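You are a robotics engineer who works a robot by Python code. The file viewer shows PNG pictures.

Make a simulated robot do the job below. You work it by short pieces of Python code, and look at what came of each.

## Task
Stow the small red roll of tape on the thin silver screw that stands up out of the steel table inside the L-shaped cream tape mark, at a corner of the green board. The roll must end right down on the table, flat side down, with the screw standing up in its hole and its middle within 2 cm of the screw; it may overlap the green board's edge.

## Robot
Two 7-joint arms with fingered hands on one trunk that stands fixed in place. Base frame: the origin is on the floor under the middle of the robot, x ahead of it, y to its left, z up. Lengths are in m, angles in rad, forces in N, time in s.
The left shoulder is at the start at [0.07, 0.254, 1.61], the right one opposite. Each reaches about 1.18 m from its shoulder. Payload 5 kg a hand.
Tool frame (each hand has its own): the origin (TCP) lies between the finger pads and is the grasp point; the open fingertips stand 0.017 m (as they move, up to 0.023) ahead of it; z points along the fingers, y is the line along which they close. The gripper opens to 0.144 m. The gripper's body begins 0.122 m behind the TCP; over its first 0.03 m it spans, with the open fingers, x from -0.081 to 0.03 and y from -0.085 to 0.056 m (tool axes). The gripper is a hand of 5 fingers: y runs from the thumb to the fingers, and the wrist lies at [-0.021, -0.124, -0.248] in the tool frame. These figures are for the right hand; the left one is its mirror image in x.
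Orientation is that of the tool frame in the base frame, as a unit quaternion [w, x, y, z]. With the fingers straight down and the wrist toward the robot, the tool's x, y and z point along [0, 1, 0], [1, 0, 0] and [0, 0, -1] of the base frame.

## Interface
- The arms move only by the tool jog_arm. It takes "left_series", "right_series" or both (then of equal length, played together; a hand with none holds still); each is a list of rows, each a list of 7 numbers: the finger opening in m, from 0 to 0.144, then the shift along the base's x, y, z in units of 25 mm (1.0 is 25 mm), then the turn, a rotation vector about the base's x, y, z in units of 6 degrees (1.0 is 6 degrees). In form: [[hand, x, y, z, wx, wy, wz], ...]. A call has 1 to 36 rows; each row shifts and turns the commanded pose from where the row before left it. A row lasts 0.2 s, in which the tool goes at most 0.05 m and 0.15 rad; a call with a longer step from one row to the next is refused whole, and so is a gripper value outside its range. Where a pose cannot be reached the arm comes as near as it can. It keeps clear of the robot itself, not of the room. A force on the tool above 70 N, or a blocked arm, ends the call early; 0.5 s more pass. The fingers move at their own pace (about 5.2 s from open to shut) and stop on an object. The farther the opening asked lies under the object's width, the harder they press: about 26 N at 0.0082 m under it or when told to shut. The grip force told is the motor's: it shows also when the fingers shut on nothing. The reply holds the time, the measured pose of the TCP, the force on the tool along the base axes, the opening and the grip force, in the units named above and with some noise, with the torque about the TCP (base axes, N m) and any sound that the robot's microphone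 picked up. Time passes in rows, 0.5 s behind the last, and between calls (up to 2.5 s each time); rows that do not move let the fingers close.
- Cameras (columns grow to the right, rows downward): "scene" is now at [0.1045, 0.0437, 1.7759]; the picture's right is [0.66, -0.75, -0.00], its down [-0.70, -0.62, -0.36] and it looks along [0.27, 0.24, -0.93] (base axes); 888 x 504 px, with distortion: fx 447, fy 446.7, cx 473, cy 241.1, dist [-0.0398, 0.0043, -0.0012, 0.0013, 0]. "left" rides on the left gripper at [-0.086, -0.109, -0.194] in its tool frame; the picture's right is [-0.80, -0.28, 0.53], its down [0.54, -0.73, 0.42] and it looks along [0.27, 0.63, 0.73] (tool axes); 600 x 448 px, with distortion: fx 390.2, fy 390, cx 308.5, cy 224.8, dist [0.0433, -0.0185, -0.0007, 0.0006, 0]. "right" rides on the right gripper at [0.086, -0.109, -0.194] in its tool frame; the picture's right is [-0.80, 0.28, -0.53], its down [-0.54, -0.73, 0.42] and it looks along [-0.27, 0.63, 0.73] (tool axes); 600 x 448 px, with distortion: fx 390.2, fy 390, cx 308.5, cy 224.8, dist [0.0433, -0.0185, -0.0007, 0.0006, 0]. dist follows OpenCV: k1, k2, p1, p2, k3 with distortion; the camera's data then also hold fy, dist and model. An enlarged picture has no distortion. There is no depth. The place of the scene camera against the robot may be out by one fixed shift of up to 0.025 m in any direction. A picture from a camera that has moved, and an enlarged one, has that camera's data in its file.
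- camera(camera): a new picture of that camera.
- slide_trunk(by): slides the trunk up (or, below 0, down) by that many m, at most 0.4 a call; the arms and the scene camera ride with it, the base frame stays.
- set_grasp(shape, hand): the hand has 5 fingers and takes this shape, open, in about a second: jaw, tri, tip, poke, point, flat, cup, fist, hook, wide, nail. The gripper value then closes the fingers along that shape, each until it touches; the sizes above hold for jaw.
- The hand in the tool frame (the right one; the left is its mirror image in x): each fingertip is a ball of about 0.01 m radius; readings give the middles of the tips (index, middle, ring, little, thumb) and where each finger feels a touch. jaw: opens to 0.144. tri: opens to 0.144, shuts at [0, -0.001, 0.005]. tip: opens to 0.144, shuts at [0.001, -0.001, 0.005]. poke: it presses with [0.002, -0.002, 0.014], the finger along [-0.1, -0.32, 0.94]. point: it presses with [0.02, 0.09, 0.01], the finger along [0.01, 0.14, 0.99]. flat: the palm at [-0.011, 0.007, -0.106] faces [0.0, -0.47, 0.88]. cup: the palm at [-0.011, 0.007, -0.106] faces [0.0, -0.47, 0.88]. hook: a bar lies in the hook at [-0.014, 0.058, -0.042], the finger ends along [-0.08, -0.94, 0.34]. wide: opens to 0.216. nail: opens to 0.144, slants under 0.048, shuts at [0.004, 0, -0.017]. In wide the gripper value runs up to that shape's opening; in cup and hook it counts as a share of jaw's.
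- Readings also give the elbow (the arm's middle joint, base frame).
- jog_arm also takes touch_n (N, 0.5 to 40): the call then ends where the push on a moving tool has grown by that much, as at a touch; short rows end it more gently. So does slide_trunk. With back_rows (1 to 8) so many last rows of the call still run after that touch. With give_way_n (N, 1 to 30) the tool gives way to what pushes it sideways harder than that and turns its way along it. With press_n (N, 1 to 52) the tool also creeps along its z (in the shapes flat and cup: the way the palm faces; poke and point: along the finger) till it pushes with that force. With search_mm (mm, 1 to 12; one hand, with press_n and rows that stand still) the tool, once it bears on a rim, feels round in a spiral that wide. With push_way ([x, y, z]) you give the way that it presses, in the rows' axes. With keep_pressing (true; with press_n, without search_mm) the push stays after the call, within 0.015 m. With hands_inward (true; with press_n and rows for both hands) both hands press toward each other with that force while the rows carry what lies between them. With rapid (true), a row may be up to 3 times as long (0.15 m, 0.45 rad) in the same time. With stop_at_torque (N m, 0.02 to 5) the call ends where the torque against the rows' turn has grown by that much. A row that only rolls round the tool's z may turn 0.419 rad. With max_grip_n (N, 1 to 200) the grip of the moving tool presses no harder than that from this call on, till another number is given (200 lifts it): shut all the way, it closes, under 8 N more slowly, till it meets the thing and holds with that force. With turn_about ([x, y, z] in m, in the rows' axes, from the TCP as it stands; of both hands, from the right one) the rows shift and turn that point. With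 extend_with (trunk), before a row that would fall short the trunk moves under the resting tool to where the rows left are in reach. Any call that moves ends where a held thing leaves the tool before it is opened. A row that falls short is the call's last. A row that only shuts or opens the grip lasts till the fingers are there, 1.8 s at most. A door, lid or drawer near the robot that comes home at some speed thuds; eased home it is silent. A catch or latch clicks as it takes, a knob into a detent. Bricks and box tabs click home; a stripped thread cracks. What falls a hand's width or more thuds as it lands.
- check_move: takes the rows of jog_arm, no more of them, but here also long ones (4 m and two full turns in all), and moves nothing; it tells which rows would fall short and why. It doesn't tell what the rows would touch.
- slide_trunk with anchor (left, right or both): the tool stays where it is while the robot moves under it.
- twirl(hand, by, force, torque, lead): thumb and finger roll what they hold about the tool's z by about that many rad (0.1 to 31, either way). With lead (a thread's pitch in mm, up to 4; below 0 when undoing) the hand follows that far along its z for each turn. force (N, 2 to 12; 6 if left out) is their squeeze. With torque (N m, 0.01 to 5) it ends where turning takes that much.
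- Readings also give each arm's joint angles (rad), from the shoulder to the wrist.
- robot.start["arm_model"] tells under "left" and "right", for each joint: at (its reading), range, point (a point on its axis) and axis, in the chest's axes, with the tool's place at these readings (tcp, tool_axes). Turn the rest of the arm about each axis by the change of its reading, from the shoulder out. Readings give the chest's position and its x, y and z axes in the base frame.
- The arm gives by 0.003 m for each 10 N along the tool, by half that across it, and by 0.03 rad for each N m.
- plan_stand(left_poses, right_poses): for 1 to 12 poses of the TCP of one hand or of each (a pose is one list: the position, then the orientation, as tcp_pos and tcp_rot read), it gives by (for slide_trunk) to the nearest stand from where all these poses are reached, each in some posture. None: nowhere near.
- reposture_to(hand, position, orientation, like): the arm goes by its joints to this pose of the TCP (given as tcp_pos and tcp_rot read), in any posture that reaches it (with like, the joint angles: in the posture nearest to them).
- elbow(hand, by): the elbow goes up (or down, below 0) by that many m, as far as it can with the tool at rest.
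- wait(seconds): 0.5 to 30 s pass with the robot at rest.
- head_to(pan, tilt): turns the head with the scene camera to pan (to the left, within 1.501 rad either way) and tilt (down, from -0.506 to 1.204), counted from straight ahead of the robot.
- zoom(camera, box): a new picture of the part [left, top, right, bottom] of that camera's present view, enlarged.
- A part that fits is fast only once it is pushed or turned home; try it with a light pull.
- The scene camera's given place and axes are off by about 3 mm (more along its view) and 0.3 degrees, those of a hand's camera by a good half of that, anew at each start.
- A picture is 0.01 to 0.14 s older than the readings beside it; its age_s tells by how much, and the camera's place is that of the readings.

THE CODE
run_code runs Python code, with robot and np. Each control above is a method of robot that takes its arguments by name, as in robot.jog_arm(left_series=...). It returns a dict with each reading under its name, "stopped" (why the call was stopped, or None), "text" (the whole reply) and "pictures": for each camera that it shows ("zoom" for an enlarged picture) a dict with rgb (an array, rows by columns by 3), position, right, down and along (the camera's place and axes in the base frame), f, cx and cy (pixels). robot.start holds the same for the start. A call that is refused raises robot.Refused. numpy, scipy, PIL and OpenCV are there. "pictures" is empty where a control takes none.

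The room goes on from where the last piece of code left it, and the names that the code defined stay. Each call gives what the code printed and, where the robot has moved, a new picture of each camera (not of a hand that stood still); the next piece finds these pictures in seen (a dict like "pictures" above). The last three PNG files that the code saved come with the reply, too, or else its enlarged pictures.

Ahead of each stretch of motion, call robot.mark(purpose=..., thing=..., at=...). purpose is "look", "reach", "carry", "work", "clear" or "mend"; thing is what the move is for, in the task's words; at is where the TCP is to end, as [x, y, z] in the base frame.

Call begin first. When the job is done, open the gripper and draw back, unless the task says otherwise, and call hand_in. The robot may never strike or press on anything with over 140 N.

Request:
begin()

```text
The code runs in /workdir/runs/start0.
time: 0.0
left_tcp_pos: [0.7124, 0.2739, 1.0986]
left_tcp_rot: [0.0, 0.707, 0.707, -0.001]
left_wrist_force: [0.5, -0.4, -0.4]
left_torque: [0.0, 0.01, 0.0]
left_finger_gap: 0.1437
left_grip_force: 0.1
left_shape: jaw
left_fingertips: [[-0.0087, 0.0806, 0.0053], [0.0155, 0.0816, 0.0055], [0.0388, 0.0829, -0.0003], [0.0606, 0.0803, -0.0262], [0.0001, -0.0829, 0.003]]
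left_joint angles: [0.267, 0.518, -0.349, 1.913, 0.316, -1.363, 0.475]
left_elbow: [0.2104, 0.4746, 1.2191]
right_tcp_pos: [0.4554, -0.2288, 1.1218]
right_tcp_rot: [-0.002, 0.708, 0.707, -0.001]
right_wrist_force: [0.1, -0.8, 0.4]
right_torque: [0.01, -0.04, 0.02]
right_finger_gap: 0.1436
right_grip_force: 0.1
right_shape: jaw
right_fingertips: [[0.0097, 0.0806, 0.0053], [-0.016, 0.0819, 0.0054], [-0.0394, 0.0825, -0.0007], [-0.0605, 0.081, -0.0252], [-0.0003, -0.0831, 0.0037]]
right_joint angles: [-0.311, 0.284, -0.14, 2.505, 0.045, -1.518, 0.311]
right_elbow: [-0.0361, -0.3804, 1.1713]
trunk travel left (down, up): [-0.707, 0.233]
chest position: [0.0062, 0.0009, 1.6089]
chest axes: [[1.0, -0.0002, -0.0033], [0.0002, 1.0, -0.0004], [0.0033, 0.0004, 1.0]]
head pan, tilt: [0.724, 1.201]
at 0 s; pictures: scene, right, left
```

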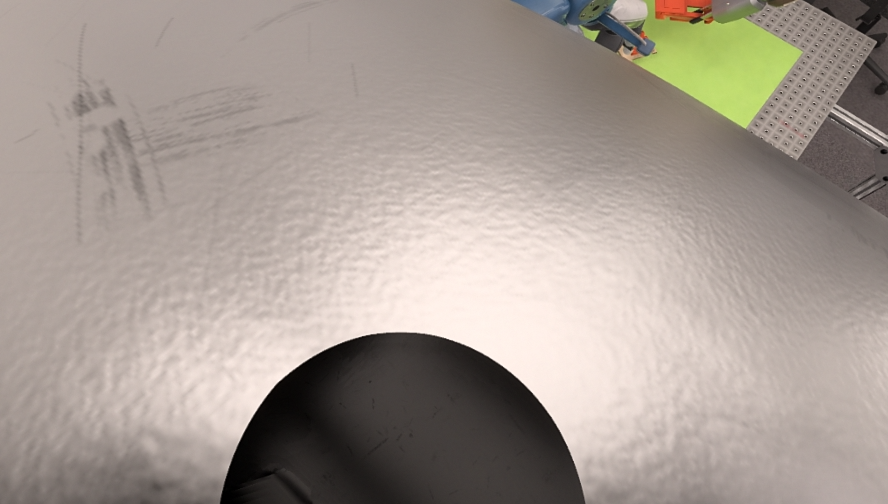

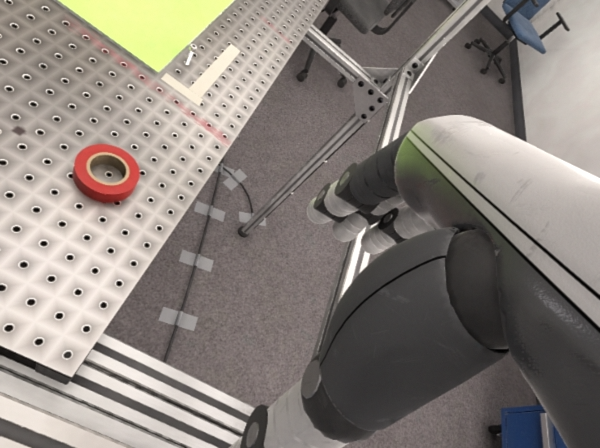

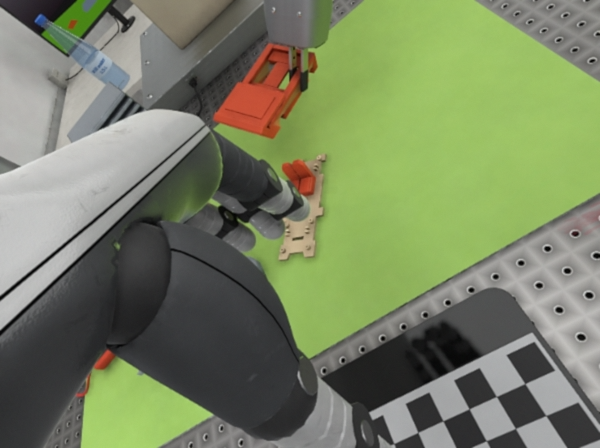

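```python
import numpy as np
np.set_printoptions(precision=4, suppress=True)
st=robot.start
print(st.keys())
for k,p in st['pictures'].items():
    print(k,{a:b for a,b in p.items() if a!='rgb'})
print(st['arm_model'])
robot.mark(purpose="look", thing="the red roll of tape and the screw", at=list(st['right_tcp_pos']))
r=robot.head_to(pan=-0.1,tilt=0.95)
print(r['text'])
```

```text
dict_keys(['stopped', 'text', 'time', 'left_tcp_pos', 'left_tcp_rot', 'left_wrist_force', 'left_torque', 'left_finger_gap', 'left_grip_force', 'left_shape', 'left_fingertips', 'left_joint angles', 'left_elbow', 'right_tcp_pos', 'right_tcp_rot', 'right_wrist_force', 'right_torque', 'right_finger_gap', 'right_grip_force', 'right_shape', 'right_fingertips', 'right_joint angles', 'right_elbow', 'trunk travel left (down, up)', 'chest position', 'chest axes', 'head pan, tilt', 'pictures', 'arm_model'])
scene {'position': array([0.1045, 0.0437, 1.7759]), 'right': array([ 0.6626, -0.7489, -0.0019]), 'down': array([-0.6992, -0.6178, -0.3598]), 'along': array([ 0.2683,  0.2397, -0.933 ]), 'f': 447.0, 'cx': 473.0, 'cy': 241.1, 'fy': 446.7, 'dist': array([-0.0398,  0.0043, -0.0012,  0.0013,  0.    ]), 'model': 'radial', 'age_s': 0.049}
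right {'position': array([ 0.3473, -0.1429,  1.3152]), 'right': array([ 0.2843, -0.7962,  0.534 ]), 'down': array([-0.726 , -0.5425, -0.4224]), 'along': array([ 0.6261, -0.2677, -0.7324]), 'f': 390.2, 'cx': 308.5, 'cy': 224.8, 'fy': 390.0, 'dist': array([ 0.0433, -0.0185, -0.0007,  0.0006,  0.    ]), 'model': 'radial', 'age_s': 0.031}
left {'position': array([0.6038, 0.1873, 1.2924]), 'right': array([-0.2848, -0.7964, -0.5335]), 'down': array([-0.7252,  0.5429, -0.4233]), 'along': array([ 0.6269,  0.2663, -0.7323]), 'f': 390.2, 'cx': 308.5, 'cy': 224.8, 'fy': 390.0, 'dist': array([ 0.0433, -0.0185, -0.0007,  0.0006,  0.    ]), 'model': 'radial', 'age_s': 0.031}
{'left': {'at': [0.26634, 0.51766, -0.34976, 1.91375, 0.31573, -1.36258, 0.47421], 'range': [[-1.15192, 2.96706], [-0.40143, 2.56563], [-2.56563, 2.56563], [0.03491, 2.51327], [-2.86234, 2.86234], [-2.00713, 2.00713], [-3.00197, 3.00197]], 'point': [[0.0647, 0.171, 0.0007], [0.0647, 0.253, 0.0008], [0.0972, 0.3226, -0.1168], [0.2065, 0.4743, -0.3881], [0.3384, 0.4254, -0.3646], [0.5786, 0.2941, -0.2579], [0.6119, 0.2941, -0.3016]], 'axis': [[0.0, -1.0, -0.0004], [0.9639, -0.0001, 0.2664], [-0.2315, -0.4952, 0.8374], [-0.2065, -0.8161, -0.5397], [-0.8175, 0.447, -0.3632], [-0.3632, -0.8895, -0.2772], [-0.6062, -0.0003, 0.7953]], 'slides': [False, False, False, False, False, False, False], 'tcp': [0.7042, 0.2729, -0.5054], 'tool_axes': [[0.0001, 1.0, 0.0005], [1.0, -0.0001, 0.0056], [0.0056, 0.0005, -1.0]]}, 'right': {'at': [-0.31084, 0.28397, -0.14015, 2.5049, 0.0452, -1.51879, 0.31015], 'range': [[-1.15192, 2.96706], [-0.40143, 2.56563], [-2.56563, 2.56563], [0.03491, 2.51327], [-2.86234, 2.86234], [-2.00713, 2.00713], [-3.00197, 3.00197]], 'point': [[0.0647, -0.1724, 0.0006], [0.0647, -0.2544, 0.0005], [0.0239, -0.2937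, -0.1279], [-0.0385, -0.3806, -0.4395], [0.0907, -0.3405, -0.3942], [0.3221, -0.251, -0.2369], [0.3554, -0.251, -0.2807]], 'axis': [[0.0, -1.0, -0.0004], [-0.9531, -0.0001, 0.3027], [-0.2906, -0.2798, -0.915], [0.2171, -0.9506, 0.2217], [0.7877, 0.3048, 0.5353], [0.243, -0.9523, 0.1846], [0.6062, 0.0005, -0.7953]], 'slides': [False, False, False, False, False, False, False], 'tcp': [0.4477, -0.2295, -0.4845], 'tool_axes': [[-0.0003, 1.0, 0.0004], [1.0, 0.0003, 0.0055], [0.0055, 0.0004, -1.0]]}}
time: 1.6
left_tcp_pos: [0.7122, 0.2741, 1.0989]
left_tcp_rot: [0.0, 0.707, 0.707, -0.001]
left_wrist_force: [0.1, 0.1, 0.3]
left_torque: [0.02, 0.01, 0.02]
left_finger_gap: 0.1437
left_grip_force: 0.1
left_shape: jaw
left_fingertips: [[-0.0087, 0.0806, 0.0053], [0.0155, 0.0816, 0.0055], [0.0388, 0.0829, -0.0003], [0.0606, 0.0803, -0.0262], [0.0001, -0.0829, 0.003]]
left_joint angles: [0.267, 0.518, -0.349, 1.915, 0.318, -1.363, 0.473]
left_elbow: [0.2104, 0.4746, 1.2191]
right_tcp_pos: [0.4559, -0.229, 1.1221]
right_tcp_rot: [-0.002, 0.708, 0.707, -0.001]
right_wrist_force: [-0.2, -0.4, 0.5]
right_torque: [0.03, 0.01, -0.01]
right_finger_gap: 0.1436
right_grip_force: 0.0
right_shape: jaw
right_fingertips: [[0.0097, 0.0806, 0.0053], [-0.016, 0.0819, 0.0054], [-0.0394, 0.0825, -0.0007], [-0.0605, 0.081, -0.0252], [-0.0003, -0.0831, 0.0037]]
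right_joint angles: [-0.309, 0.284, -0.14, 2.505, 0.045, -1.522, 0.311]
right_elbow: [-0.0325, -0.3814, 1.1706]
trunk travel left (down, up): [-0.707, 0.233]
chest position: [0.0061, 0.0009, 1.6089]
chest axes: [[1.0, 0.0, -0.0032], [0.0, 1.0, -0.0004], [0.0032, 0.0004, 1.0]]
head pan, tilt: [-0.098, 0.951]
at 2 s; pictures: scene
```

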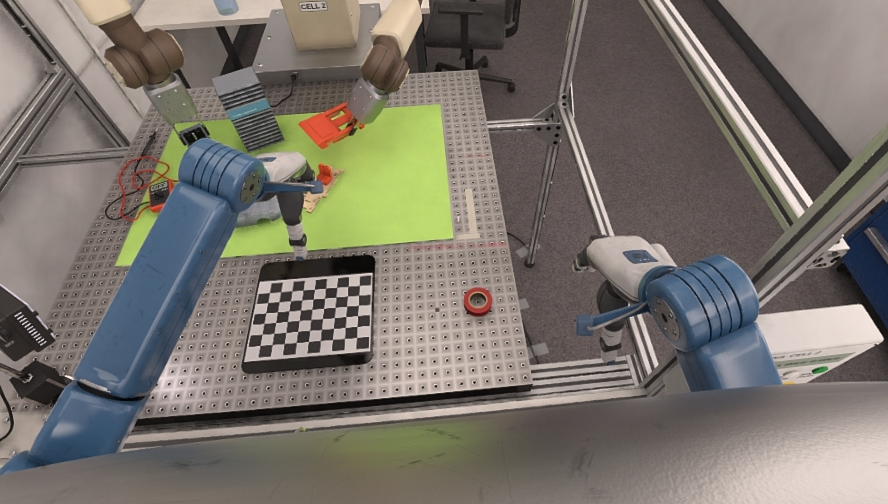

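```python
from PIL import Image
S0=seen['scene']
print({a:b for a,b in S0.items() if a!='rgb'})
def sv(p,n): Image.fromarray(np.asarray(p['rgb']).astype(np.uint8)).save(n)
def info(p): print({a:b for a,b in p.items() if a!='rgb'}, p['rgb'].shape)
Z1=robot.zoom(camera='scene',box=[420,180,520,255])['pictures']['zoom'];sv(Z1,'z1.png');info(Z1)
Z2=robot.zoom(camera='scene',box=[430,265,530,340])['pictures']['zoom'];sv(Z2,'z2.png');info(Z2)
R0=robot.camera(camera='right')['pictures']['right'];info(R0)
Z3=robot.zoom(camera='right',box=[140,20,260,120])['pictures']['zoom'];sv(Z3,'z3.png');info(Z3)
```

```text
{'position': array([ 0.1426, -0.0079,  1.7948]), 'right': array([-0.0981, -0.9952,  0.0007]), 'down': array([-0.8116,  0.0795, -0.5788]), 'along': array([ 0.5759, -0.0573, -0.8155]), 'f': 447.0, 'cx': 473.0, 'cy': 241.1, 'fy': 446.7, 'dist': array([-0.0398,  0.0043, -0.0012,  0.0013,  0.    ]), 'model': 'radial', 'age_s': 0.027}
{'position': array([ 0.1426, -0.0079,  1.7948]), 'right': array([-0.0981, -0.9952,  0.0007]), 'down': array([-0.8116,  0.0795, -0.5788]), 'along': array([ 0.5759, -0.0573, -0.8155]), 'f': 3004.6, 'cx': 464.4, 'cy': 411.0, 'age_s': 0.027} (505, 888, 3)
{'position': array([ 0.1426, -0.0079,  1.7948]), 'right': array([-0.0981, -0.9952,  0.0007]), 'down': array([-0.8116,  0.0795, -0.5788]), 'along': array([ 0.5759, -0.0573, -0.8155]), 'f': 2993.7, 'cx': 396.9, 'cy': -160.4, 'age_s': 0.027} (505, 888, 3)
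{'position': array([ 0.3478, -0.1414,  1.3145]), 'right': array([ 0.2853, -0.7958,  0.5341]), 'down': array([-0.7256, -0.5434, -0.4221]), 'along': array([ 0.6261, -0.2671, -0.7325]), 'f': 390.2, 'cx': 308.5, 'cy': 224.8, 'fy': 390.0, 'dist': array([ 0.0433, -0.0185, -0.0007,  0.0006,  0.    ]), 'model': 'radial', 'age_s': 0.043} (448, 600, 3)
{'position': array([ 0.3478, -0.1414,  1.3145]), 'right': array([ 0.2853, -0.7958,  0.5341]), 'down': array([-0.7256, -0.5434, -0.4221]), 'along': array([ 0.6261, -0.2671, -0.7325]), 'f': 1766.3, 'cx': 786.5, 'cy': 916.5, 'age_s': 0.043} (447, 600, 3)
at 2 s; pictures: z1.png, z2.png, z3.png
```

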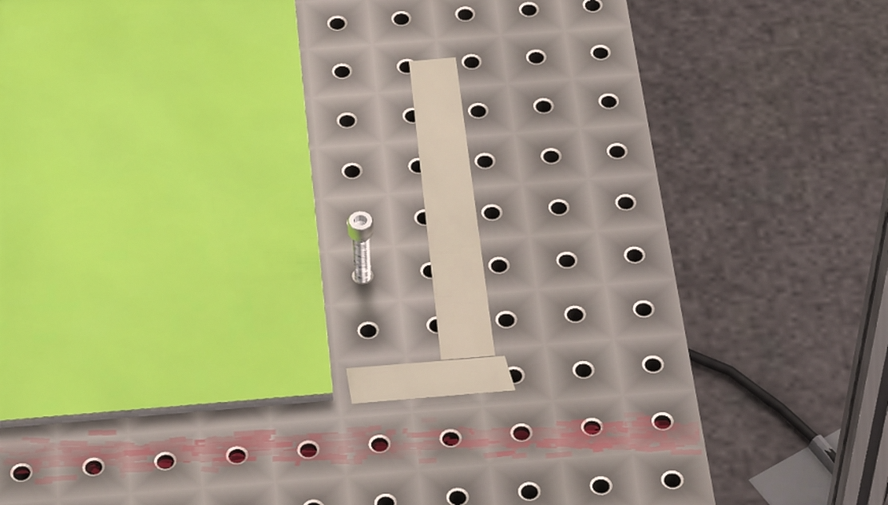

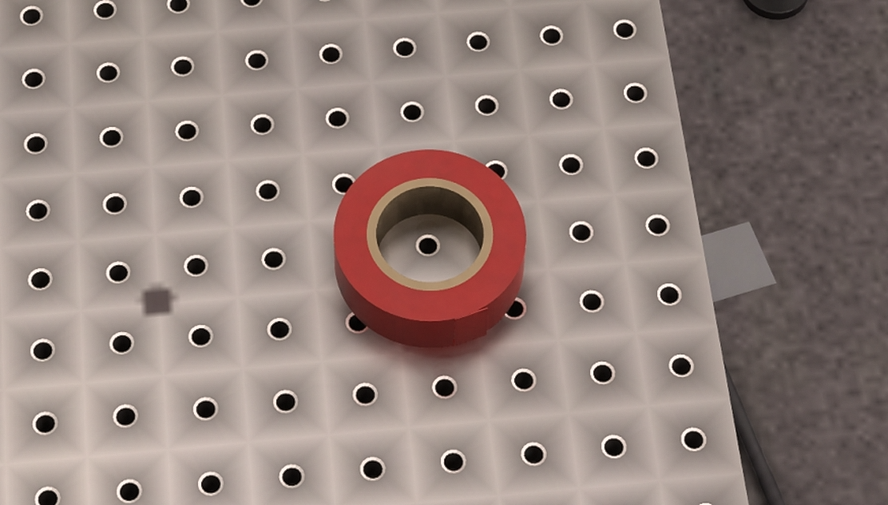

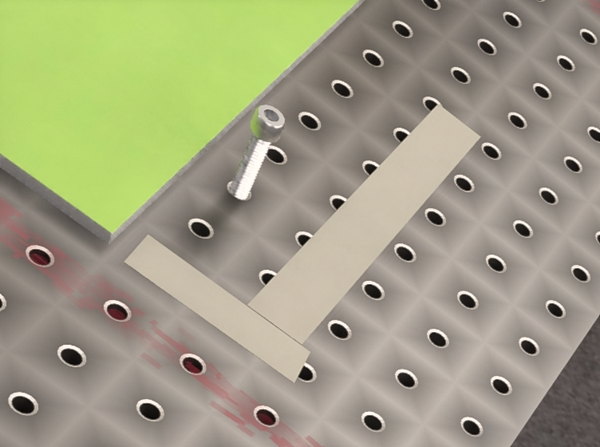

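```python
Z4=robot.zoom(camera='right',box=[45,125,175,225])['pictures']['zoom'];sv(Z4,'z4.png');info(Z4)
import cv2
def ray(p,u,v):
    if 'dist' in p:
        K=np.array([[p['f'],0,p['cx']],[0,p.get('fy',p['f']),p['cy']],[0,0,1]])
        x,y=cv2.undistortPoints(np.array([[[u,v]]],float),K,np.array(p['dist']))[0,0]
    else:
        x=(u-p['cx'])/p['f'];y=(v-p['cy'])/p['f']
    d=np.array(p['right'])*x+np.array(p['down'])*y+np.array(p['along'])
    return np.array(p['position']),d/np.linalg.norm(d)
def tri(*rs):
    A=np.zeros((3,3));b=np.zeros(3)
    for o,d in rs:
        M=np.eye(3)-np.outer(d,d);A+=M;b+=M@o
    x=np.linalg.solve(A,b)
    return x,[np.linalg.norm(np.cross(x-o,d)) for o,d in rs]
def onz(p,u,v,z):
    o,d=ray(p,u,v);return o+d*(z-o[2])/d[2]
def proj(p,X):
    X=np.atleast_2d(X)-np.array(p['position'])
    c=np.stack([X@p['right'],X@p['down'],X@p['along']],1)
    K=np.array([[p['f'],0,p['cx']],[0,p.get('fy',p['f']),p['cy']],[0,0,1]])
    return cv2.projectPoints(c,np.zeros(3),np.zeros(3),K,np.array(p.get('dist',np.zeros(5)),float))[0][:,0]
for n,a,b in [('screw base',(362,277),(239,190)),('screw top',(360,219),(270,116)),('hole near',(367.5,330),(201,228)),('board corner',(332,392),(111,233)),('L far R',(456,58),(481,137)),('L far L',(410,61),(441,103)),('L near L',(352,404),(125,261)),('L near R',(515,390),(296,382))]:
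    print(n,tri(ray(Z1,*a),ray(Z3,*b)))
```

```text
{'position': array([ 0.3478, -0.1414,  1.3145]), 'right': array([ 0.2853, -0.7958,  0.5341]), 'down': array([-0.7256, -0.5434, -0.4221]), 'along': array([ 0.6261, -0.2671, -0.7325]), 'f': 1753.5, 'cx': 1181.5, 'cy': 445.3, 'age_s': 0.043} (447, 600, 3)
screw base (array([ 0.8252, -0.0323,  0.9089]), [np.float64(0.008382641357262598), np.float64(0.008382641357262572)])
screw top (array([ 0.8293, -0.032 ,  0.9374]), [np.float64(0.009145097159743331), np.float64(0.009145097159743366)])
hole near (array([ 0.7993, -0.0325,  0.91  ]), [np.float64(0.008415585859336858), np.float64(0.008415585859336891)])
board corner (array([ 0.7671, -0.0179,  0.9172]), [np.float64(0.00833406887215544), np.float64(0.008334068872155228)])
L far R (array([ 0.9385, -0.0766,  0.9006]), [np.float64(0.009203691865508118), np.float64(0.009203691865508123)])
L far L (array([ 0.9369, -0.0586,  0.9026]), [np.float64(0.008887800703869329), np.float64(0.008887800703869561)])
L near L (array([ 0.7639, -0.025 ,  0.9139]), [np.float64(0.007955489735830332), np.float64(0.007955489735830545)])
L near R (array([ 0.7665, -0.0831,  0.9115]), [np.float64(0.008255183880864424), np.float64(0.008255183880864573)])
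at 2 s; pictures: z4.png
```

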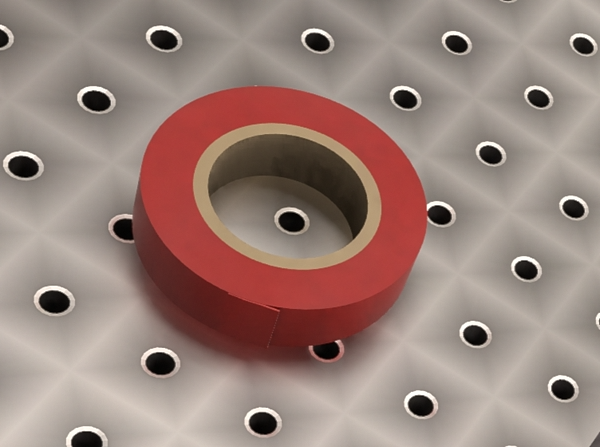

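```python
from scipy import ndimage as ndi
L0=robot.camera(camera='left')['pictures']['left']
S0=robot.camera(camera='scene')['pictures']['scene']
def ortho(p,z,x0=0.4,x1=1.1,y0=-0.2,y1=0.45,res=0.0008):
    xs=np.arange(x1,x0,-res);ys=np.arange(y1,y0,-res)
    X,Y=np.meshgrid(xs,ys,indexing='ij')
    P=np.stack([X,Y,np.full_like(X,z)],-1).reshape(-1,3)
    uv=proj(p,P).reshape(len(xs),len(ys),2).astype(np.float32)
    D=P-np.array(p['position']);c=(D@p['along'])/np.linalg.norm(D,axis=1)
    uv[c.reshape(X.shape)<0.55]=-1
    return cv2.remap(np.asarray(p['rgb']).astype(np.uint8),uv[...,0],uv[...,1],cv2.INTER_LINEAR)
for n,p in [('oR',R0),('oL',L0),('oS',S0)]:
    Image.fromarray(ortho(p,0.92)).save(n+'.png')
```

```text
at 2 s; pictures: oR.png, oL.png, oS.png
```

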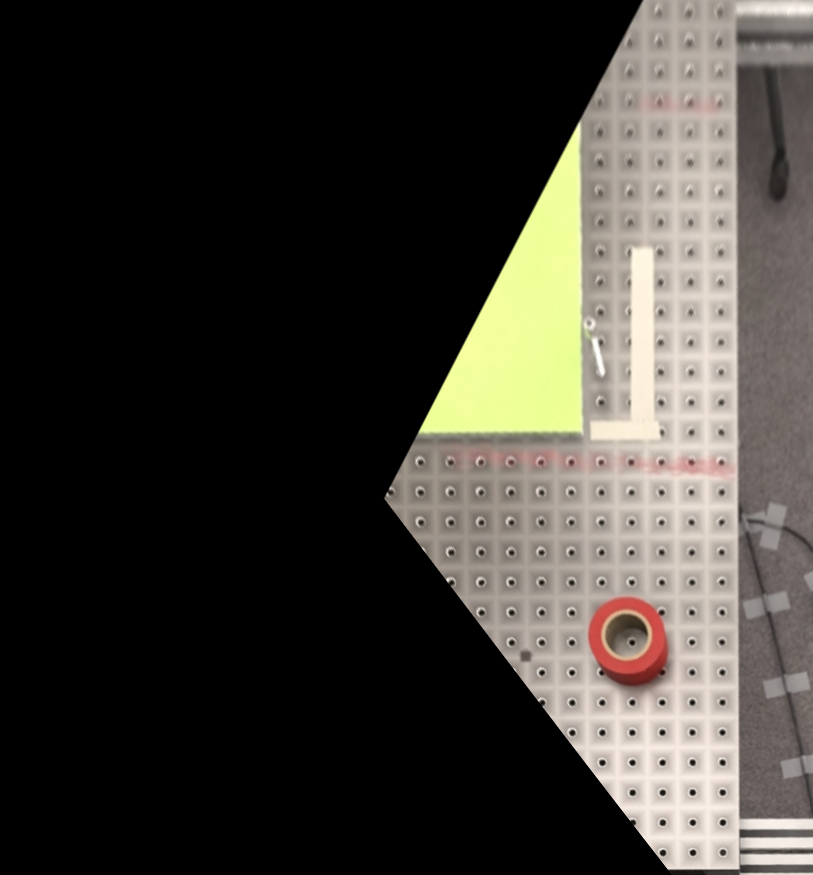

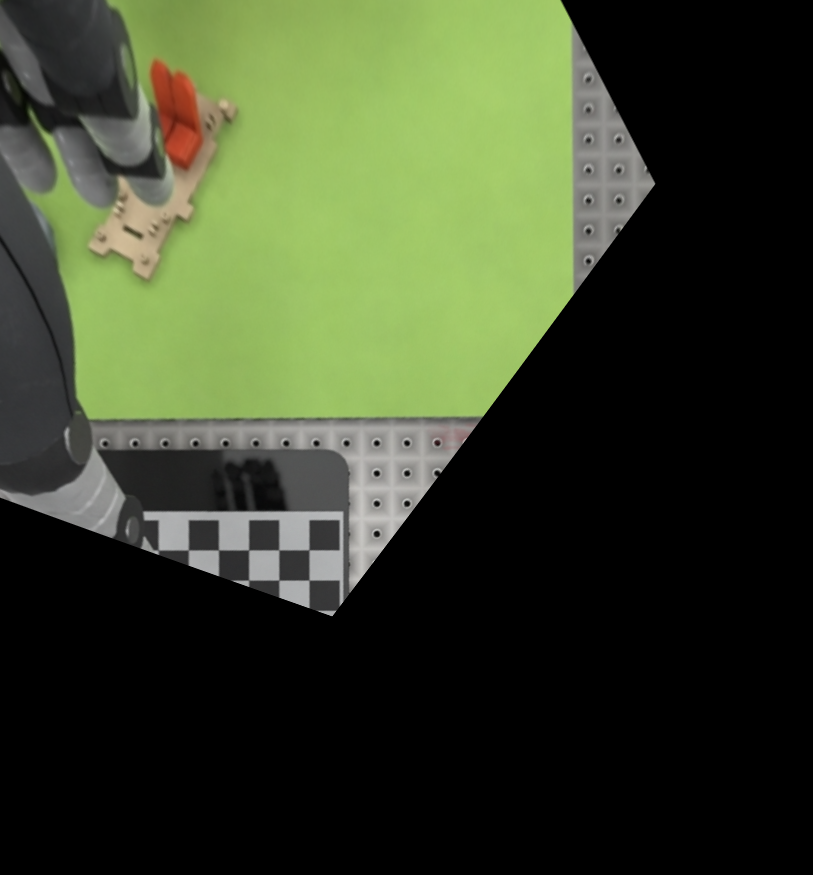

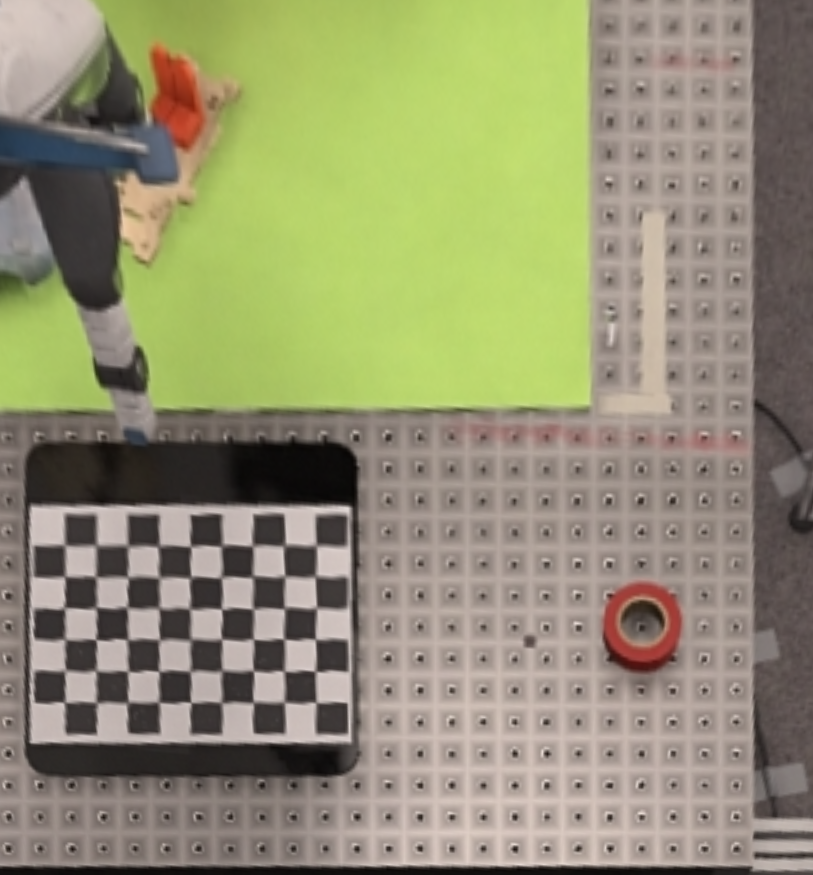

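```python
from scipy.optimize import least_squares
from scipy.spatial.transform import Rotation as Rot
def holes(p,z,org,pitch,irange,jrange,res=0.0004):
    # find dark hole centres near predicted grid nodes; returns (i,j,u,v)
    out=[]
    g=cv2.cvtColor(np.asarray(p['rgb']).astype(np.uint8),cv2.COLOR_RGB2GRAY).astype(np.float32)
    H,W=g.shape
    t=np.arange(-0.010,0.01001,res);A,B=np.meshgrid(t,t,indexing='ij')
    tt=np.arange(-0.006,0.00601,res);a,b=np.meshgrid(tt,tt,indexing='ij');rr=np.hypot(a,b)
    T=np.where(rr<0.0027,0.,np.where(rr<0.0038,1.0,0.6)).astype(np.float32);T=cv2.GaussianBlur(T,(0,0),1.5)
    for i in irange:
        for j in jrange:
            c=np.array([org[0]+i*pitch,org[1]+j*pitch,z])
            D=c-p['position']
            if D@p['along']/np.linalg.norm(D)<0.6: continue
            P=np.stack([c[0]+A,c[1]+B,np.full_like(A,z)],-1)
            uv=proj(p,P.reshape(-1,3)).reshape(len(t),len(t),2).astype(np.float32)
            if uv[...,0].min()<0 or uv[...,1].min()<0 or uv[...,0].max()>W-1 or uv[...,1].max()>H-1: continue
            im=cv2.remap(g,uv[...,0],uv[...,1],cv2.INTER_CUBIC)
            m=cv2.matchTemplate(im,T,cv2.TM_CCOEFF_NORMED)
            k=np.unravel_index(m.argmax(),m.shape)
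            if m.max()<0.68 or min(k)==0 or max(k)==m.shape[0]-1 or im.std()<8: continue
            def sub(a,b,c): return 0.5*(a-c)/(a-2*b+c)
            k0=k[0]+sub(m[k[0]-1,k[1]],m[k],m[k[0]+1,k[1]]);k1=k[1]+sub(m[k[0],k[1]-1],m[k],m[k[0],k[1]+1])
            X=c+np.array([(k0-(m.shape[0]-1)/2)*res,(k1-(m.shape[1]-1)/2)*res,0])
            out.append((i,j,*proj(p,X)[0]))
    return np.array(out)
hR=holes(R0,0.92,(1.1-372*.0008,0.45-601*.0008),0.0241,range(-16,10),range(-4,8))
hL=holes(L0,0.92,(1.1-(443-3*30.3)*.0008,0.45-589*.0008),0.0242,range(-8,11),range(-4,17))
hS=holes(S0,0.92,(1.1-342*.0008,0.45-609.5*.0008),0.0253,range(-16,10),range(-4,20))
hZ1=holes(Z1,0.92,(1.1-342*.0008,0.45-609.5*.0008),0.0253,range(-16,10),range(-4,20))
hZ2=holes(Z2,0.92,(1.1-342*.0008,0.45-609.5*.0008),0.0253,range(-16,10),range(-4,20))
print(len(hR),len(hL),len(hS),len(hZ1),len(hZ2))
def adj(p,e):
    q=dict(p);R=Rot.from_rotvec(e[3:6]).as_matrix()
    q['position']=np.array(p['position'])+e[:3]
    for k in('right','down','along'): q[k]=R@np.array(p[k])
    return q
def G(x,h):
    c,s=np.cos(x[3]),np.sin(x[3])
    return np.stack([x[0]+x[4]*(c*h[:,0]-s*h[:,1]),x[1]+x[4]*(s*h[:,0]+c*h[:,1]),np.full(len(h),x[2])],1)
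def res(x,fix=None):
    eR,eL,eS=x[5:11],x[11:17],x[17:23]
    r=[]
    for p,e,h,s in[(R0,eR,hR,.4),(L0,eL,hL,.4),(S0,eS,hS,.4),(Z1,eS,hZ1,1.),(Z2,eS,hZ2,1.)]:
        if len(h): r.append(((proj(adj(p,e),G(x,h))-h[:,2:])/s).ravel())
    sg=np.array([.0015]*3+[.003]*3)
    r+= [eR/sg,eL/sg,eS/np.array([.015]*3+[.005]*3)]
    if fix: r.append([(x[4]-fix)/1e-6])
    return np.concatenate(r)
for fix in(None,0.0254,0.025):
    x0=np.r_[0.82,-0.027,0.905,0,fix or 0.025,np.zeros(18)]
    f=least_squares(res,x0,args=(fix,),x_scale=0.001)
    X=f.x;print(fix,f.cost,X[:4],X[4],'\nR',X[5:11],'\nL',X[11:17],'\nS',X[17:23])
```

```text
132 19 233 37 52
None 120.38985273143149 [ 0.8266 -0.028   0.9016  0.0013] 0.02523728677766228 
R [ 0.0007 -0.0008  0.0016 -0.0028 -0.0008 -0.0025] 
L [-0.0007  0.0007 -0.0013  0.0016  0.0018  0.0006] 
S [ 0.0014  0.0126 -0.0208 -0.0039 -0.0013  0.0009]
0.0254 121.0551692313812 [ 0.829  -0.0282  0.899   0.0013] 0.02539999183218158 
R [ 0.     -0.0016  0.0017 -0.0029 -0.0007 -0.0025] 
L [-0.      0.0015 -0.0015  0.0025  0.0011  0.0007] 
S [-0.0006  0.0127 -0.0178 -0.0039 -0.0013  0.0008]
0.025 121.8132674018725 [ 0.8231 -0.0278  0.9054  0.0013] 0.025000012018649844 
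R [ 0.0017  0.0004  0.0014 -0.0025 -0.0009 -0.0024] 
L [-0.0017 -0.0005 -0.0011  0.0002  0.0029  0.0005] 
S [ 0.0043  0.0125 -0.0252 -0.0039 -0.0013  0.0009]
at 2 s; pictures: none, as the robot has not moved
```

```python
f=least_squares(res,np.r_[0.82,-0.027,0.905,0,0.025,np.zeros(18)],x_scale=0.001);X=f.x
eR,eL,eS=X[5:11],X[11:17],X[17:23];ZT=X[2]
z1,z2,z3,z4=adj(Z1,eS),adj(Z2,eS),adj(Z3,eR),adj(Z4,eR)
for n,a,b in [('screw base',(362,277),(239,190)),('screw top',(360,219),(270,116)),('hole near',(367.5,330),(201,228)),('board corner',(332,392),(111,233)),('board corner low',(332,399),(109,243)),('L far R',(456,58),(481,137)),('L near L',(352,404),(125,261))]:
    print(n,tri(ray(z1,*a),ray(z3,*b)))
print('roll top centre',tri(ray(z2,430,234),ray(z4,287,196)))
# fit: circles
def circ_res(p,pts,c,r,z):
    return [np.linalg.norm(onz(p,u,v,z)[:2]-c)-r for u,v in pts]
def rr(x):
    c=x[:2];h=x[2];Ro,Rc,Ri=x[3:6]
    o=circ_res(z2,[(334,234),(526,234),(430,149.5),(430,321)],c,Ro,ZT+h)
    o+=circ_res(z2,[(367,234),(493,234),(430,177.5),(430,290.5)],c,Rc,ZT+h)
    o+=circ_res(z2,[(376.5,234),(484,234),(430,186),(430,282)],c,Ri,ZT+h)
    o+=circ_res(z2,[(430,348)],c,Ro,ZT)+circ_res(z2,[(430,214)],c,Ri,ZT)
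    o+=circ_res(z4,[(256,86),(427,215),(141,180),(315,310)],c,Ro,ZT+h)
    o+=circ_res(z4,[(193,185),(381,208),(273,123),(303,269)],c,Rc,ZT+h)
    o+=circ_res(z4,[(208,187),(367,206),(275,133),(300,258)],c,Ri,ZT+h)
    o+=circ_res(z4,[(270,346)],c,Ro,ZT)+circ_res(z4,[(265,175)],c,Ri,ZT)
    return np.array(o)*1000
g=least_squares(rr,[0.6,-0.05,0.018,0.031,0.02,0.017],x_scale=0.001);print(g.x,g.fun)
print('head w',np.linalg.norm(onz(z1,348,220,0.934)-onz(z1,373,220,0.934)))
print('board edge',onz(z1,320,260,ZT+0.004),onz(z1,296,5,ZT+0.004))
Z5=robot.zoom(camera='scene',box=[540,200,800,400])['pictures']['zoom'];sv(Z5,'z5.png')
Z6=robot.zoom(camera='scene',box=[200,0,560,260])['pictures']['zoom'];sv(Z6,'z6.png')
```

```text
screw base (array([ 0.8256, -0.0283,  0.9026]), [np.float64(0.0006152326313623844), np.float64(0.0006152326313623857)])
screw top (array([ 0.8278, -0.0281,  0.9331]), [np.float64(1.5899687845336168e-05), np.float64(1.5899687845578186e-05)])
hole near (array([ 0.8017, -0.0283,  0.9016]), [np.float64(0.0004072980344662531), np.float64(0.0004072980344660343)])
board corner (array([ 0.7716, -0.0132,  0.9062]), [np.float64(0.00016850052916348907), np.float64(0.00016850052916348221)])
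board corner low (array([ 0.7723, -0.0132,  0.9014]), [np.float64(0.00042800997252353314), np.float64(0.00042800997252373876)])
L far R (array([ 0.9296, -0.073 ,  0.9026]), [np.float64(0.00045724320314907604), np.float64(0.00045724320314908775)])
L near L (array([ 0.7687, -0.0202,  0.9026]), [np.float64(0.0005436444537759702), np.float64(0.000543644453776038)])
roll top centre (array([ 0.5931, -0.0536,  0.921 ]), [np.float64(6.720492945822931e-05), np.float64(6.720492945822196e-05)])
[ 0.5937 -0.0537  0.019   0.0308  0.0202  0.0172] [-0.0583 -0.168  -0.2265  0.139   0.0033 -0.1119  0.0197  0.1371 -0.0552
 -0.0116 -0.1232  0.1331  0.2095 -0.0596  0.0577  0.0989 -0.3379  0.2319
 -0.1435  0.1307  0.1026 -0.138  -0.2267 -0.0543  0.2448 -0.1247  0.0538
  0.2775]
head w 0.00898491219526211
board edge [ 0.8321 -0.013   0.9056] [ 0.9602 -0.0124  0.9056]
at 2 s; pictures: z5.png, z6.png
```

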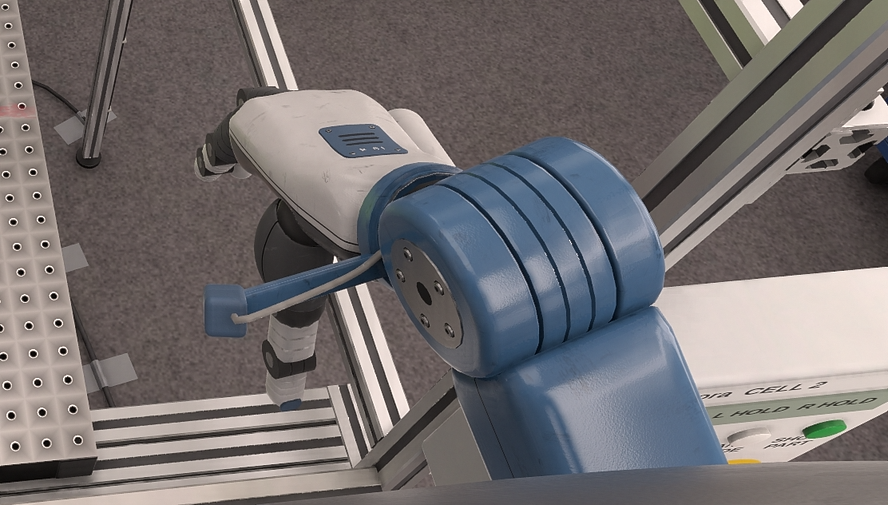

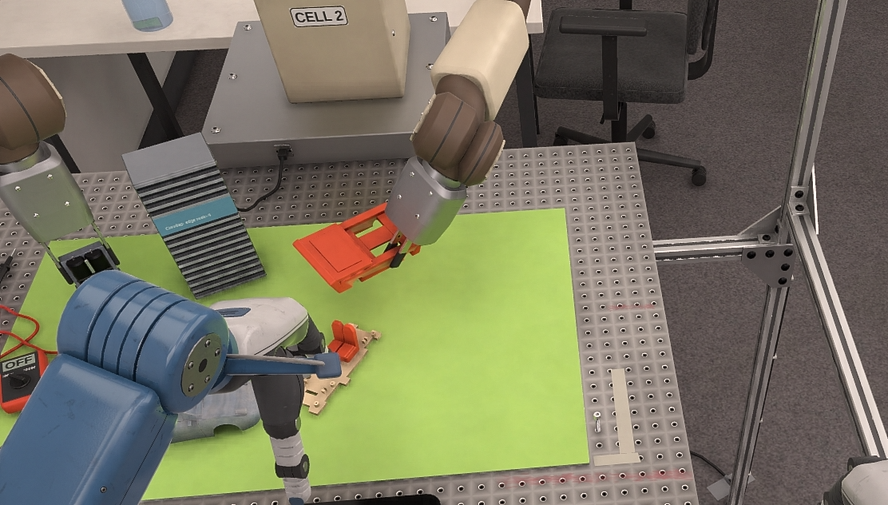

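```python
s0=adj(S0,eS)
Z7=robot.zoom(camera='scene',box=[600,100,888,420])['pictures']['zoom'];sv(Z7,'z7.png');info(Z7)
for z in(0.84,0.87,0.9):
    print(z,[onz(s0,u,v,z) for u,v in[(532,365),(628,357),(641,388),(660,393)]])
for z in(1.0,1.1,1.2,1.3,1.4,1.5):
    print(z,[onz(s0,u,v,z) for u,v in[(750,280),(888,133),(763,308),(888,195)]])
print(robot.check_move(right_series=[[0.09,(0.594-0.456)/.025,(-0.051+0.229)/.025,(0.99-1.122)/.025,0,0,0],[0.09,0,0,-0.063/.025,0,0,0],[0.06,0,0,0.06/.025,0,0,0],[0.06,0.233/.025,0.018/.025,0,0,0,0],[0.06,0,0,-0.06/.025,0,0,0]])['text'])
Image.fromarray(ortho(s0,0.87,x0=0.1,x1=1.3,y0=-0.9,y1=0.1,res=0.0014)).save('o2.png')
```

```text
{'position': array([ 0.1426, -0.0079,  1.7948]), 'right': array([-0.0981, -0.9952,  0.0007]), 'down': array([-0.8116,  0.0795, -0.5788]), 'along': array([ 0.5759, -0.0573, -0.8155]), 'f': 679.7, 'cx': 118.5, 'cy': 221.0, 'age_s': 0.027} (505, 888, 3)
0.84 [array([ 0.4678, -0.1585,  0.84  ]), array([ 0.4645, -0.3703,  0.84  ]), array([ 0.3954, -0.3779,  0.84  ]), array([ 0.3809, -0.4144,  0.84  ])]
0.87 [array([ 0.4574, -0.1532,  0.87  ]), array([ 0.4542, -0.3582,  0.87  ]), array([ 0.3873, -0.3656,  0.87  ]), array([ 0.3733, -0.401 ,  0.87  ])]
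0.9 [array([ 0.447, -0.148,  0.9  ]), array([ 0.4439, -0.3462,  0.9   ]), array([ 0.3792, -0.3533,  0.9   ]), array([ 0.3657, -0.3875,  0.9   ])]
1.0 [array([ 0.5421, -0.6033,  1.    ]), array([ 0.9409, -1.1948,  1.    ]), array([ 0.4786, -0.6005,  1.    ]), array([ 0.7323, -1.0489,  1.    ])]
1.1 [array([ 0.4907, -0.5248,  1.1   ]), array([ 0.8379, -1.0398,  1.1   ]), array([ 0.4353, -0.5223,  1.1   ]), array([ 0.6563, -0.9128,  1.1   ])]
1.2 [array([ 0.4392, -0.4462,  1.2   ]), array([ 0.735 , -0.8849,  1.2   ]), array([ 0.3921, -0.4441,  1.2   ]), array([ 0.5803, -0.7767,  1.2   ])]
1.3 [array([ 0.3878, -0.3676,  1.3   ]), array([ 0.632 , -0.7299,  1.3   ]), array([ 0.3489, -0.3659,  1.3   ]), array([ 0.5043, -0.6406,  1.3   ])]
1.4 [array([ 0.3364, -0.2891,  1.4   ]), array([ 0.5291, -0.5749,  1.4   ]), array([ 0.3057, -0.2877,  1.4   ]), array([ 0.4283, -0.5044,  1.4   ])]
1.5 [array([ 0.2849, -0.2105,  1.5   ]), array([ 0.4261, -0.4199,  1.5   ]), array([ 0.2624, -0.2095,  1.5   ]), array([ 0.3523, -0.3683,  1.5   ])]
every row is in reach
right fingertips at the last pose, as now bent (base frame): [[0.906, -0.024, 0.922], [0.907, -0.049, 0.921], [0.908, -0.072, 0.927], [0.905, -0.094, 0.953], [0.742, -0.033, 0.924]]
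at 2 s; pictures: scene, z7.png, o2.png
```

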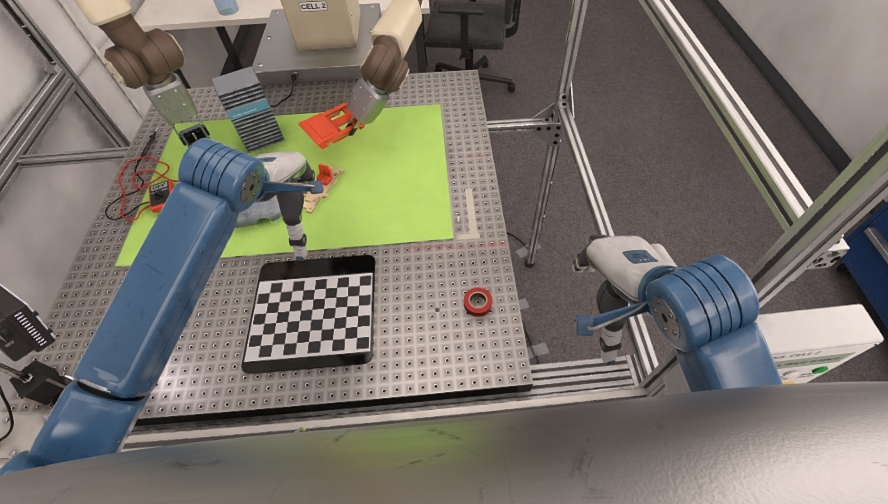

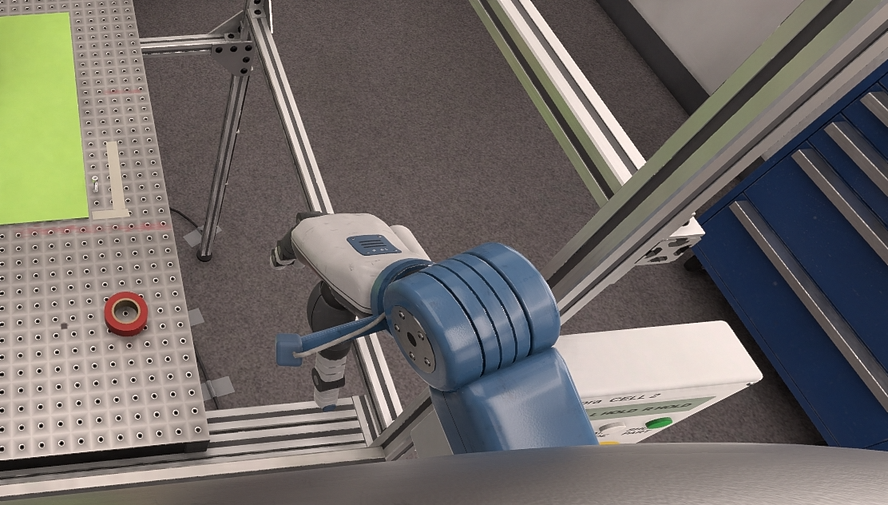

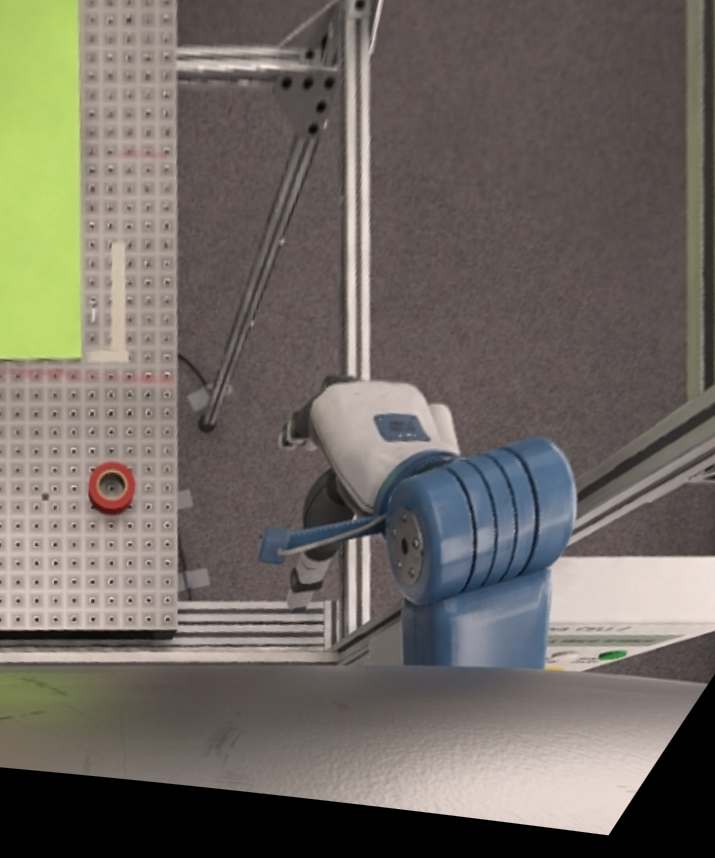

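```python
AM=st['arm_model'];CP=np.array(st['chest position']);CA=np.array(st['chest axes']).T
def fk(q,side='right'):
    m=AM[side];R=np.eye(3);t=np.zeros(3);pts=[];axs=[]
    for i in range(7):
        p=np.array(m['point'][i]);a=np.array(m['axis'][i]);a=a/np.linalg.norm(a)
        pts.append(R@p+t);axs.append(R@a)
        Ri=Rot.from_rotvec(a*(q[i]-m['at'][i])).as_matrix()
        t=t+R@(p-Ri@p);R=R@Ri
    tcp=R@np.array(m['tcp'])+t;Rt=R@np.array(m['tool_axes']).T
    return CP+CA@tcp,CA@Rt,CP+np.array(pts)@CA.T,np.array(axs)@CA.T
q0=np.array(r['right_joint angles'])
print(fk(q0)[0],fk(q0)[2])
RD=np.array([[0,1,0],[1,0,0],[0,0,-1.]]).T
def ikgo(q,p1,R1,side='right',n=30):
    p0,R0_,_,_=fk(q,side);w=Rot.from_matrix(R1@R0_.T).as_rotvec();q=q.copy()
    for s in np.linspace(0,1,n+1)[1:]:
        pt=p0+(p1-p0)*s;Rt=Rot.from_rotvec(w*s).as_matrix()@R0_
        for _ in range(4):
            p,R,P,A=fk(q,side)
            J=np.vstack([np.cross(A,p-P).T,A.T])
            q+=np.linalg.pinv(J)@np.r_[pt-p,Rot.from_matrix(Rt@R.T).as_rotvec()]
    return q
for yaw in(-20,-10,0,10,20):
    R1=Rot.from_euler('z',yaw,degrees=True).as_matrix()@RD
    q=q0
    for p in[(0.594,-0.052,0.99),(0.594,-0.052,0.927),(0.827,-0.034,0.98),(0.827,-0.034,0.93)]:
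        q=ikgo(q,np.array(p),R1);P=fk(q)[2];print(yaw,p,q.round(2),P[3].round(3),P[5].round(3))
q=np.array(r['left_joint angles'])
for p in[(0.594,-0.052,0.99),(0.594,-0.052,0.927),(0.827,-0.034,0.98),(0.827,-0.034,0.93)]:
    q=ikgo(q,np.array(p),RD,'left');P=fk(q,'left')[2];print('L',p,q.round(2),P[3].round(3),P[5].round(3))
```

```text
[ 0.4525 -0.2292  1.1234] [[ 0.0709 -0.1715  1.6094]
 [ 0.0709 -0.2535  1.6093]
 [ 0.0299 -0.2929  1.481 ]
 [-0.033  -0.3799  1.1695]
 [ 0.0963 -0.3398  1.2146]
 [ 0.3279 -0.2503  1.3716]
 [ 0.361  -0.2504  1.3276]]
-20 (0.594, -0.052, 0.99) [-0.06 -0.12 -0.41  1.88 -0.55 -1.37  0.69] [ 0.076 -0.185  1.145] [ 0.47  -0.03   1.238]
-20 (0.594, -0.052, 0.927) [-0.07 -0.1  -0.4   1.75 -0.56 -1.24  0.77] [ 0.07  -0.193  1.144] [ 0.47  -0.03   1.175]
-20 (0.827, -0.034, 0.98) [ 0.44 -0.19 -0.29  1.23 -0.46 -1.2   0.74] [ 0.295 -0.157  1.209] [ 0.703 -0.012  1.228]
-20 (0.827, -0.034, 0.93) [ 0.44 -0.18 -0.3   1.11 -0.48 -1.1   0.8 ] [ 0.296 -0.158  1.209] [ 0.703 -0.012  1.178]
-10 (0.594, -0.052, 0.99) [-0.05 -0.05 -0.42  1.9  -0.41 -1.32  0.56] [ 0.079 -0.215  1.142] [ 0.468 -0.051  1.238]
-10 (0.594, -0.052, 0.927) [-0.07 -0.04 -0.41  1.78 -0.42 -1.19  0.62] [ 0.071 -0.222  1.141] [ 0.468 -0.051  1.175]
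-10 (0.827, -0.034, 0.98) [ 0.43 -0.13 -0.32  1.26 -0.32 -1.15  0.57] [ 0.294 -0.181  1.203] [ 0.701 -0.033  1.228]
-10 (0.827, -0.034, 0.93) [ 0.43 -0.13 -0.32  1.15 -0.34 -1.05  0.62] [ 0.294 -0.181  1.203] [ 0.701 -0.033  1.178]
0 (0.594, -0.052, 0.99) [-0.04  0.02 -0.42  1.92 -0.26 -1.29  0.42] [ 0.085 -0.247  1.14 ] [ 0.47  -0.073  1.238]
0 (0.594, -0.052, 0.927) [-0.06  0.03 -0.42  1.8  -0.28 -1.15  0.46] [ 0.076 -0.251  1.14 ] [ 0.47  -0.073  1.175]
0 (0.827, -0.034, 0.98) [ 0.44 -0.08 -0.35  1.28 -0.16 -1.11  0.4 ] [ 0.297 -0.206  1.201] [ 0.703 -0.055  1.228]
0 (0.827, -0.034, 0.93) [ 0.43 -0.08 -0.35  1.17 -0.17 -1.    0.43] [ 0.296 -0.204  1.201] [ 0.703 -0.055  1.178]
10 (0.594, -0.052, 0.99) [-0.02  0.09 -0.43  1.93 -0.1  -1.26  0.28] [ 0.095 -0.279  1.141] [ 0.475 -0.095  1.238]
10 (0.594, -0.052, 0.927) [-0.04  0.09 -0.44  1.8  -0.12 -1.11  0.3 ] [ 0.085 -0.281  1.141] [ 0.475 -0.095  1.175]
10 (0.827, -0.034, 0.98) [ 0.45 -0.02 -0.38  1.28  0.01 -1.08  0.23] [ 0.304 -0.23   1.203] [ 0.708 -0.077  1.228]
10 (0.827, -0.034, 0.93) [ 0.45 -0.03 -0.39  1.17 -0.   -0.96  0.23] [ 0.302 -0.227  1.202] [ 0.708 -0.077  1.178]
20 (0.594, -0.052, 0.99) [ 0.01  0.15 -0.44  1.93  0.06 -1.23  0.14] [ 0.109 -0.31   1.145] [ 0.485 -0.115  1.238]
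20 (0.594, -0.052, 0.927) [-0.01  0.15 -0.45  1.8   0.05 -1.08  0.14] [ 0.099 -0.309  1.144] [ 0.485 -0.115  1.175]
20 (0.827, -0.034, 0.98) [ 0.48  0.03 -0.41  1.27  0.19 -1.05  0.04] [ 0.314 -0.253  1.208] [ 0.718 -0.097  1.228]
20 (0.827, -0.034, 0.93) [ 0.47  0.02 -0.42  1.15  0.18 -0.94  0.03] [ 0.312 -0.248  1.207] [ 0.718 -0.097  1.178]
L (0.594, -0.052, 0.99) [ 0.16  0.09 -0.76  1.8  -0.28 -1.39  0.78] [0.171 0.271 1.151] [ 0.47  -0.031  1.238]
L (0.594, -0.052, 0.927) [ 0.14  0.09 -0.78  1.68 -0.3  -1.26  0.83] [0.161 0.272 1.149] [ 0.47  -0.031  1.175]
L (0.827, -0.034, 0.98) [ 0.55 -0.02 -0.65  1.19 -0.08 -1.13  0.68] [0.34  0.225 1.226] [ 0.703 -0.013  1.228]
L (0.827, -0.034, 0.93) [ 0.55 -0.03 -0.66  1.07 -0.1  -1.02  0.71] [0.338 0.217 1.225] [ 0.703 -0.013  1.178]
at 2 s; pictures: none, as the robot has not moved
```

```python
ROLL=np.array([0.5937,-0.0537]);SCREW=np.array([0.8266,-0.028])
def mj(n):
    s=np.linspace(0,1,n+1);return 0.5-0.5*np.cos(np.pi*s)
def rows_from(pts,gaps):
    d=np.diff(np.array(pts),axis=0)/0.025
    gaps=np.broadcast_to(gaps,(len(d),))
    return [[float(g),*map(float,x),0.,0.,0.] for g,x in zip(gaps,d)]
def bez(P,s):
    P=[np.array(p,float) for p in P];out=[]
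    for t in s:
        Q=P
        while len(Q)>1: Q=[(1-t)*a+t*b for a,b in zip(Q[:-1],Q[1:])]
        out.append(Q[0])
    return np.array(out)
def show(r):
    print('\n'.join(l for l in r['text'].split('\n') if not l.startswith('left_')))
robot.mark(purpose="reach",thing="small red roll of tape",at=[0.594,-0.053,0.927])
r=robot.set_grasp(shape='tri',hand='right');show(r)
p0=np.array(r['right_tcp_pos']);p1=np.array([0.594,-0.053,0.975])
pts=bez([p0,[p1[0]-0.01,p1[1]-0.012,1.07],p1],mj(12))
r=robot.jog_arm(right_series=rows_from(pts,np.linspace(0.144,0.088,12)[1:].tolist()+[0.088]));show(r)
```

```text
time: 2.5
right_tcp_pos: [0.4558, -0.229, 1.1223]
right_tcp_rot: [-0.001, 0.708, 0.706, -0.002]
right_wrist_force: [-0.5, -0.6, 0.4]
right_torque: [0.0, 0.0, -0.02]
right_finger_gap: 0.1424
right_grip_force: 0.0
right_shape: tri
right_fingertips: [[0.0114, 0.0811, 0.0048], [-0.0119, 0.0823, 0.0059], [-0.036, -0.0099, -0.0766], [-0.0518, -0.0124, -0.0812], [-0.0003, -0.0831, 0.0037]]
right_joint angles: [-0.309, 0.283, -0.14, 2.505, 0.044, -1.522, 0.311]
right_elbow: [-0.0325, -0.3814, 1.1706]
trunk travel left (down, up): [-0.707, 0.233]
chest position: [0.006, 0.0009, 1.6089]
chest axes: [[1.0, 0.0, -0.0032], [0.0, 1.0, -0.0004], [0.0032, 0.0004, 1.0]]
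head pan, tilt: [-0.098, 0.951]
time: 6.0
right_tcp_pos: [0.5906, -0.0541, 0.975]
right_tcp_rot: [-0.001, 0.708, 0.707, -0.002]
right_wrist_force: [-0.6, 0.3, 0.5]
right_torque: [0.0, 0.0, -0.04]
right_finger_gap: 0.0881
right_grip_force: 0.1
right_shape: tri
right_fingertips: [[0.012, 0.0546, 0.0059], [-0.0125, 0.0538, 0.0064], [-0.0357, -0.0105, -0.0791], [-0.0525, -0.012, -0.0874], [-0.0004, -0.0551, 0.005]]
right_joint angles: [0.054, 0.216, -0.613, 1.911, -0.185, -1.309, 0.672]
right_elbow: [0.1181, -0.3354, 1.1495]
right joints allow a turn about the tool's z of: [0.698, -4.363]
trunk travel left (down, up): [-0.707, 0.233]
chest position: [0.0066, 0.0032, 1.6089]
chest axes: [[1.0, 0.0, -0.0041], [0.0, 1.0, -0.001], [0.0041, 0.001, 1.0]]
head pan, tilt: [-0.098, 0.951]
at 6 s; pictures: scene, right
```

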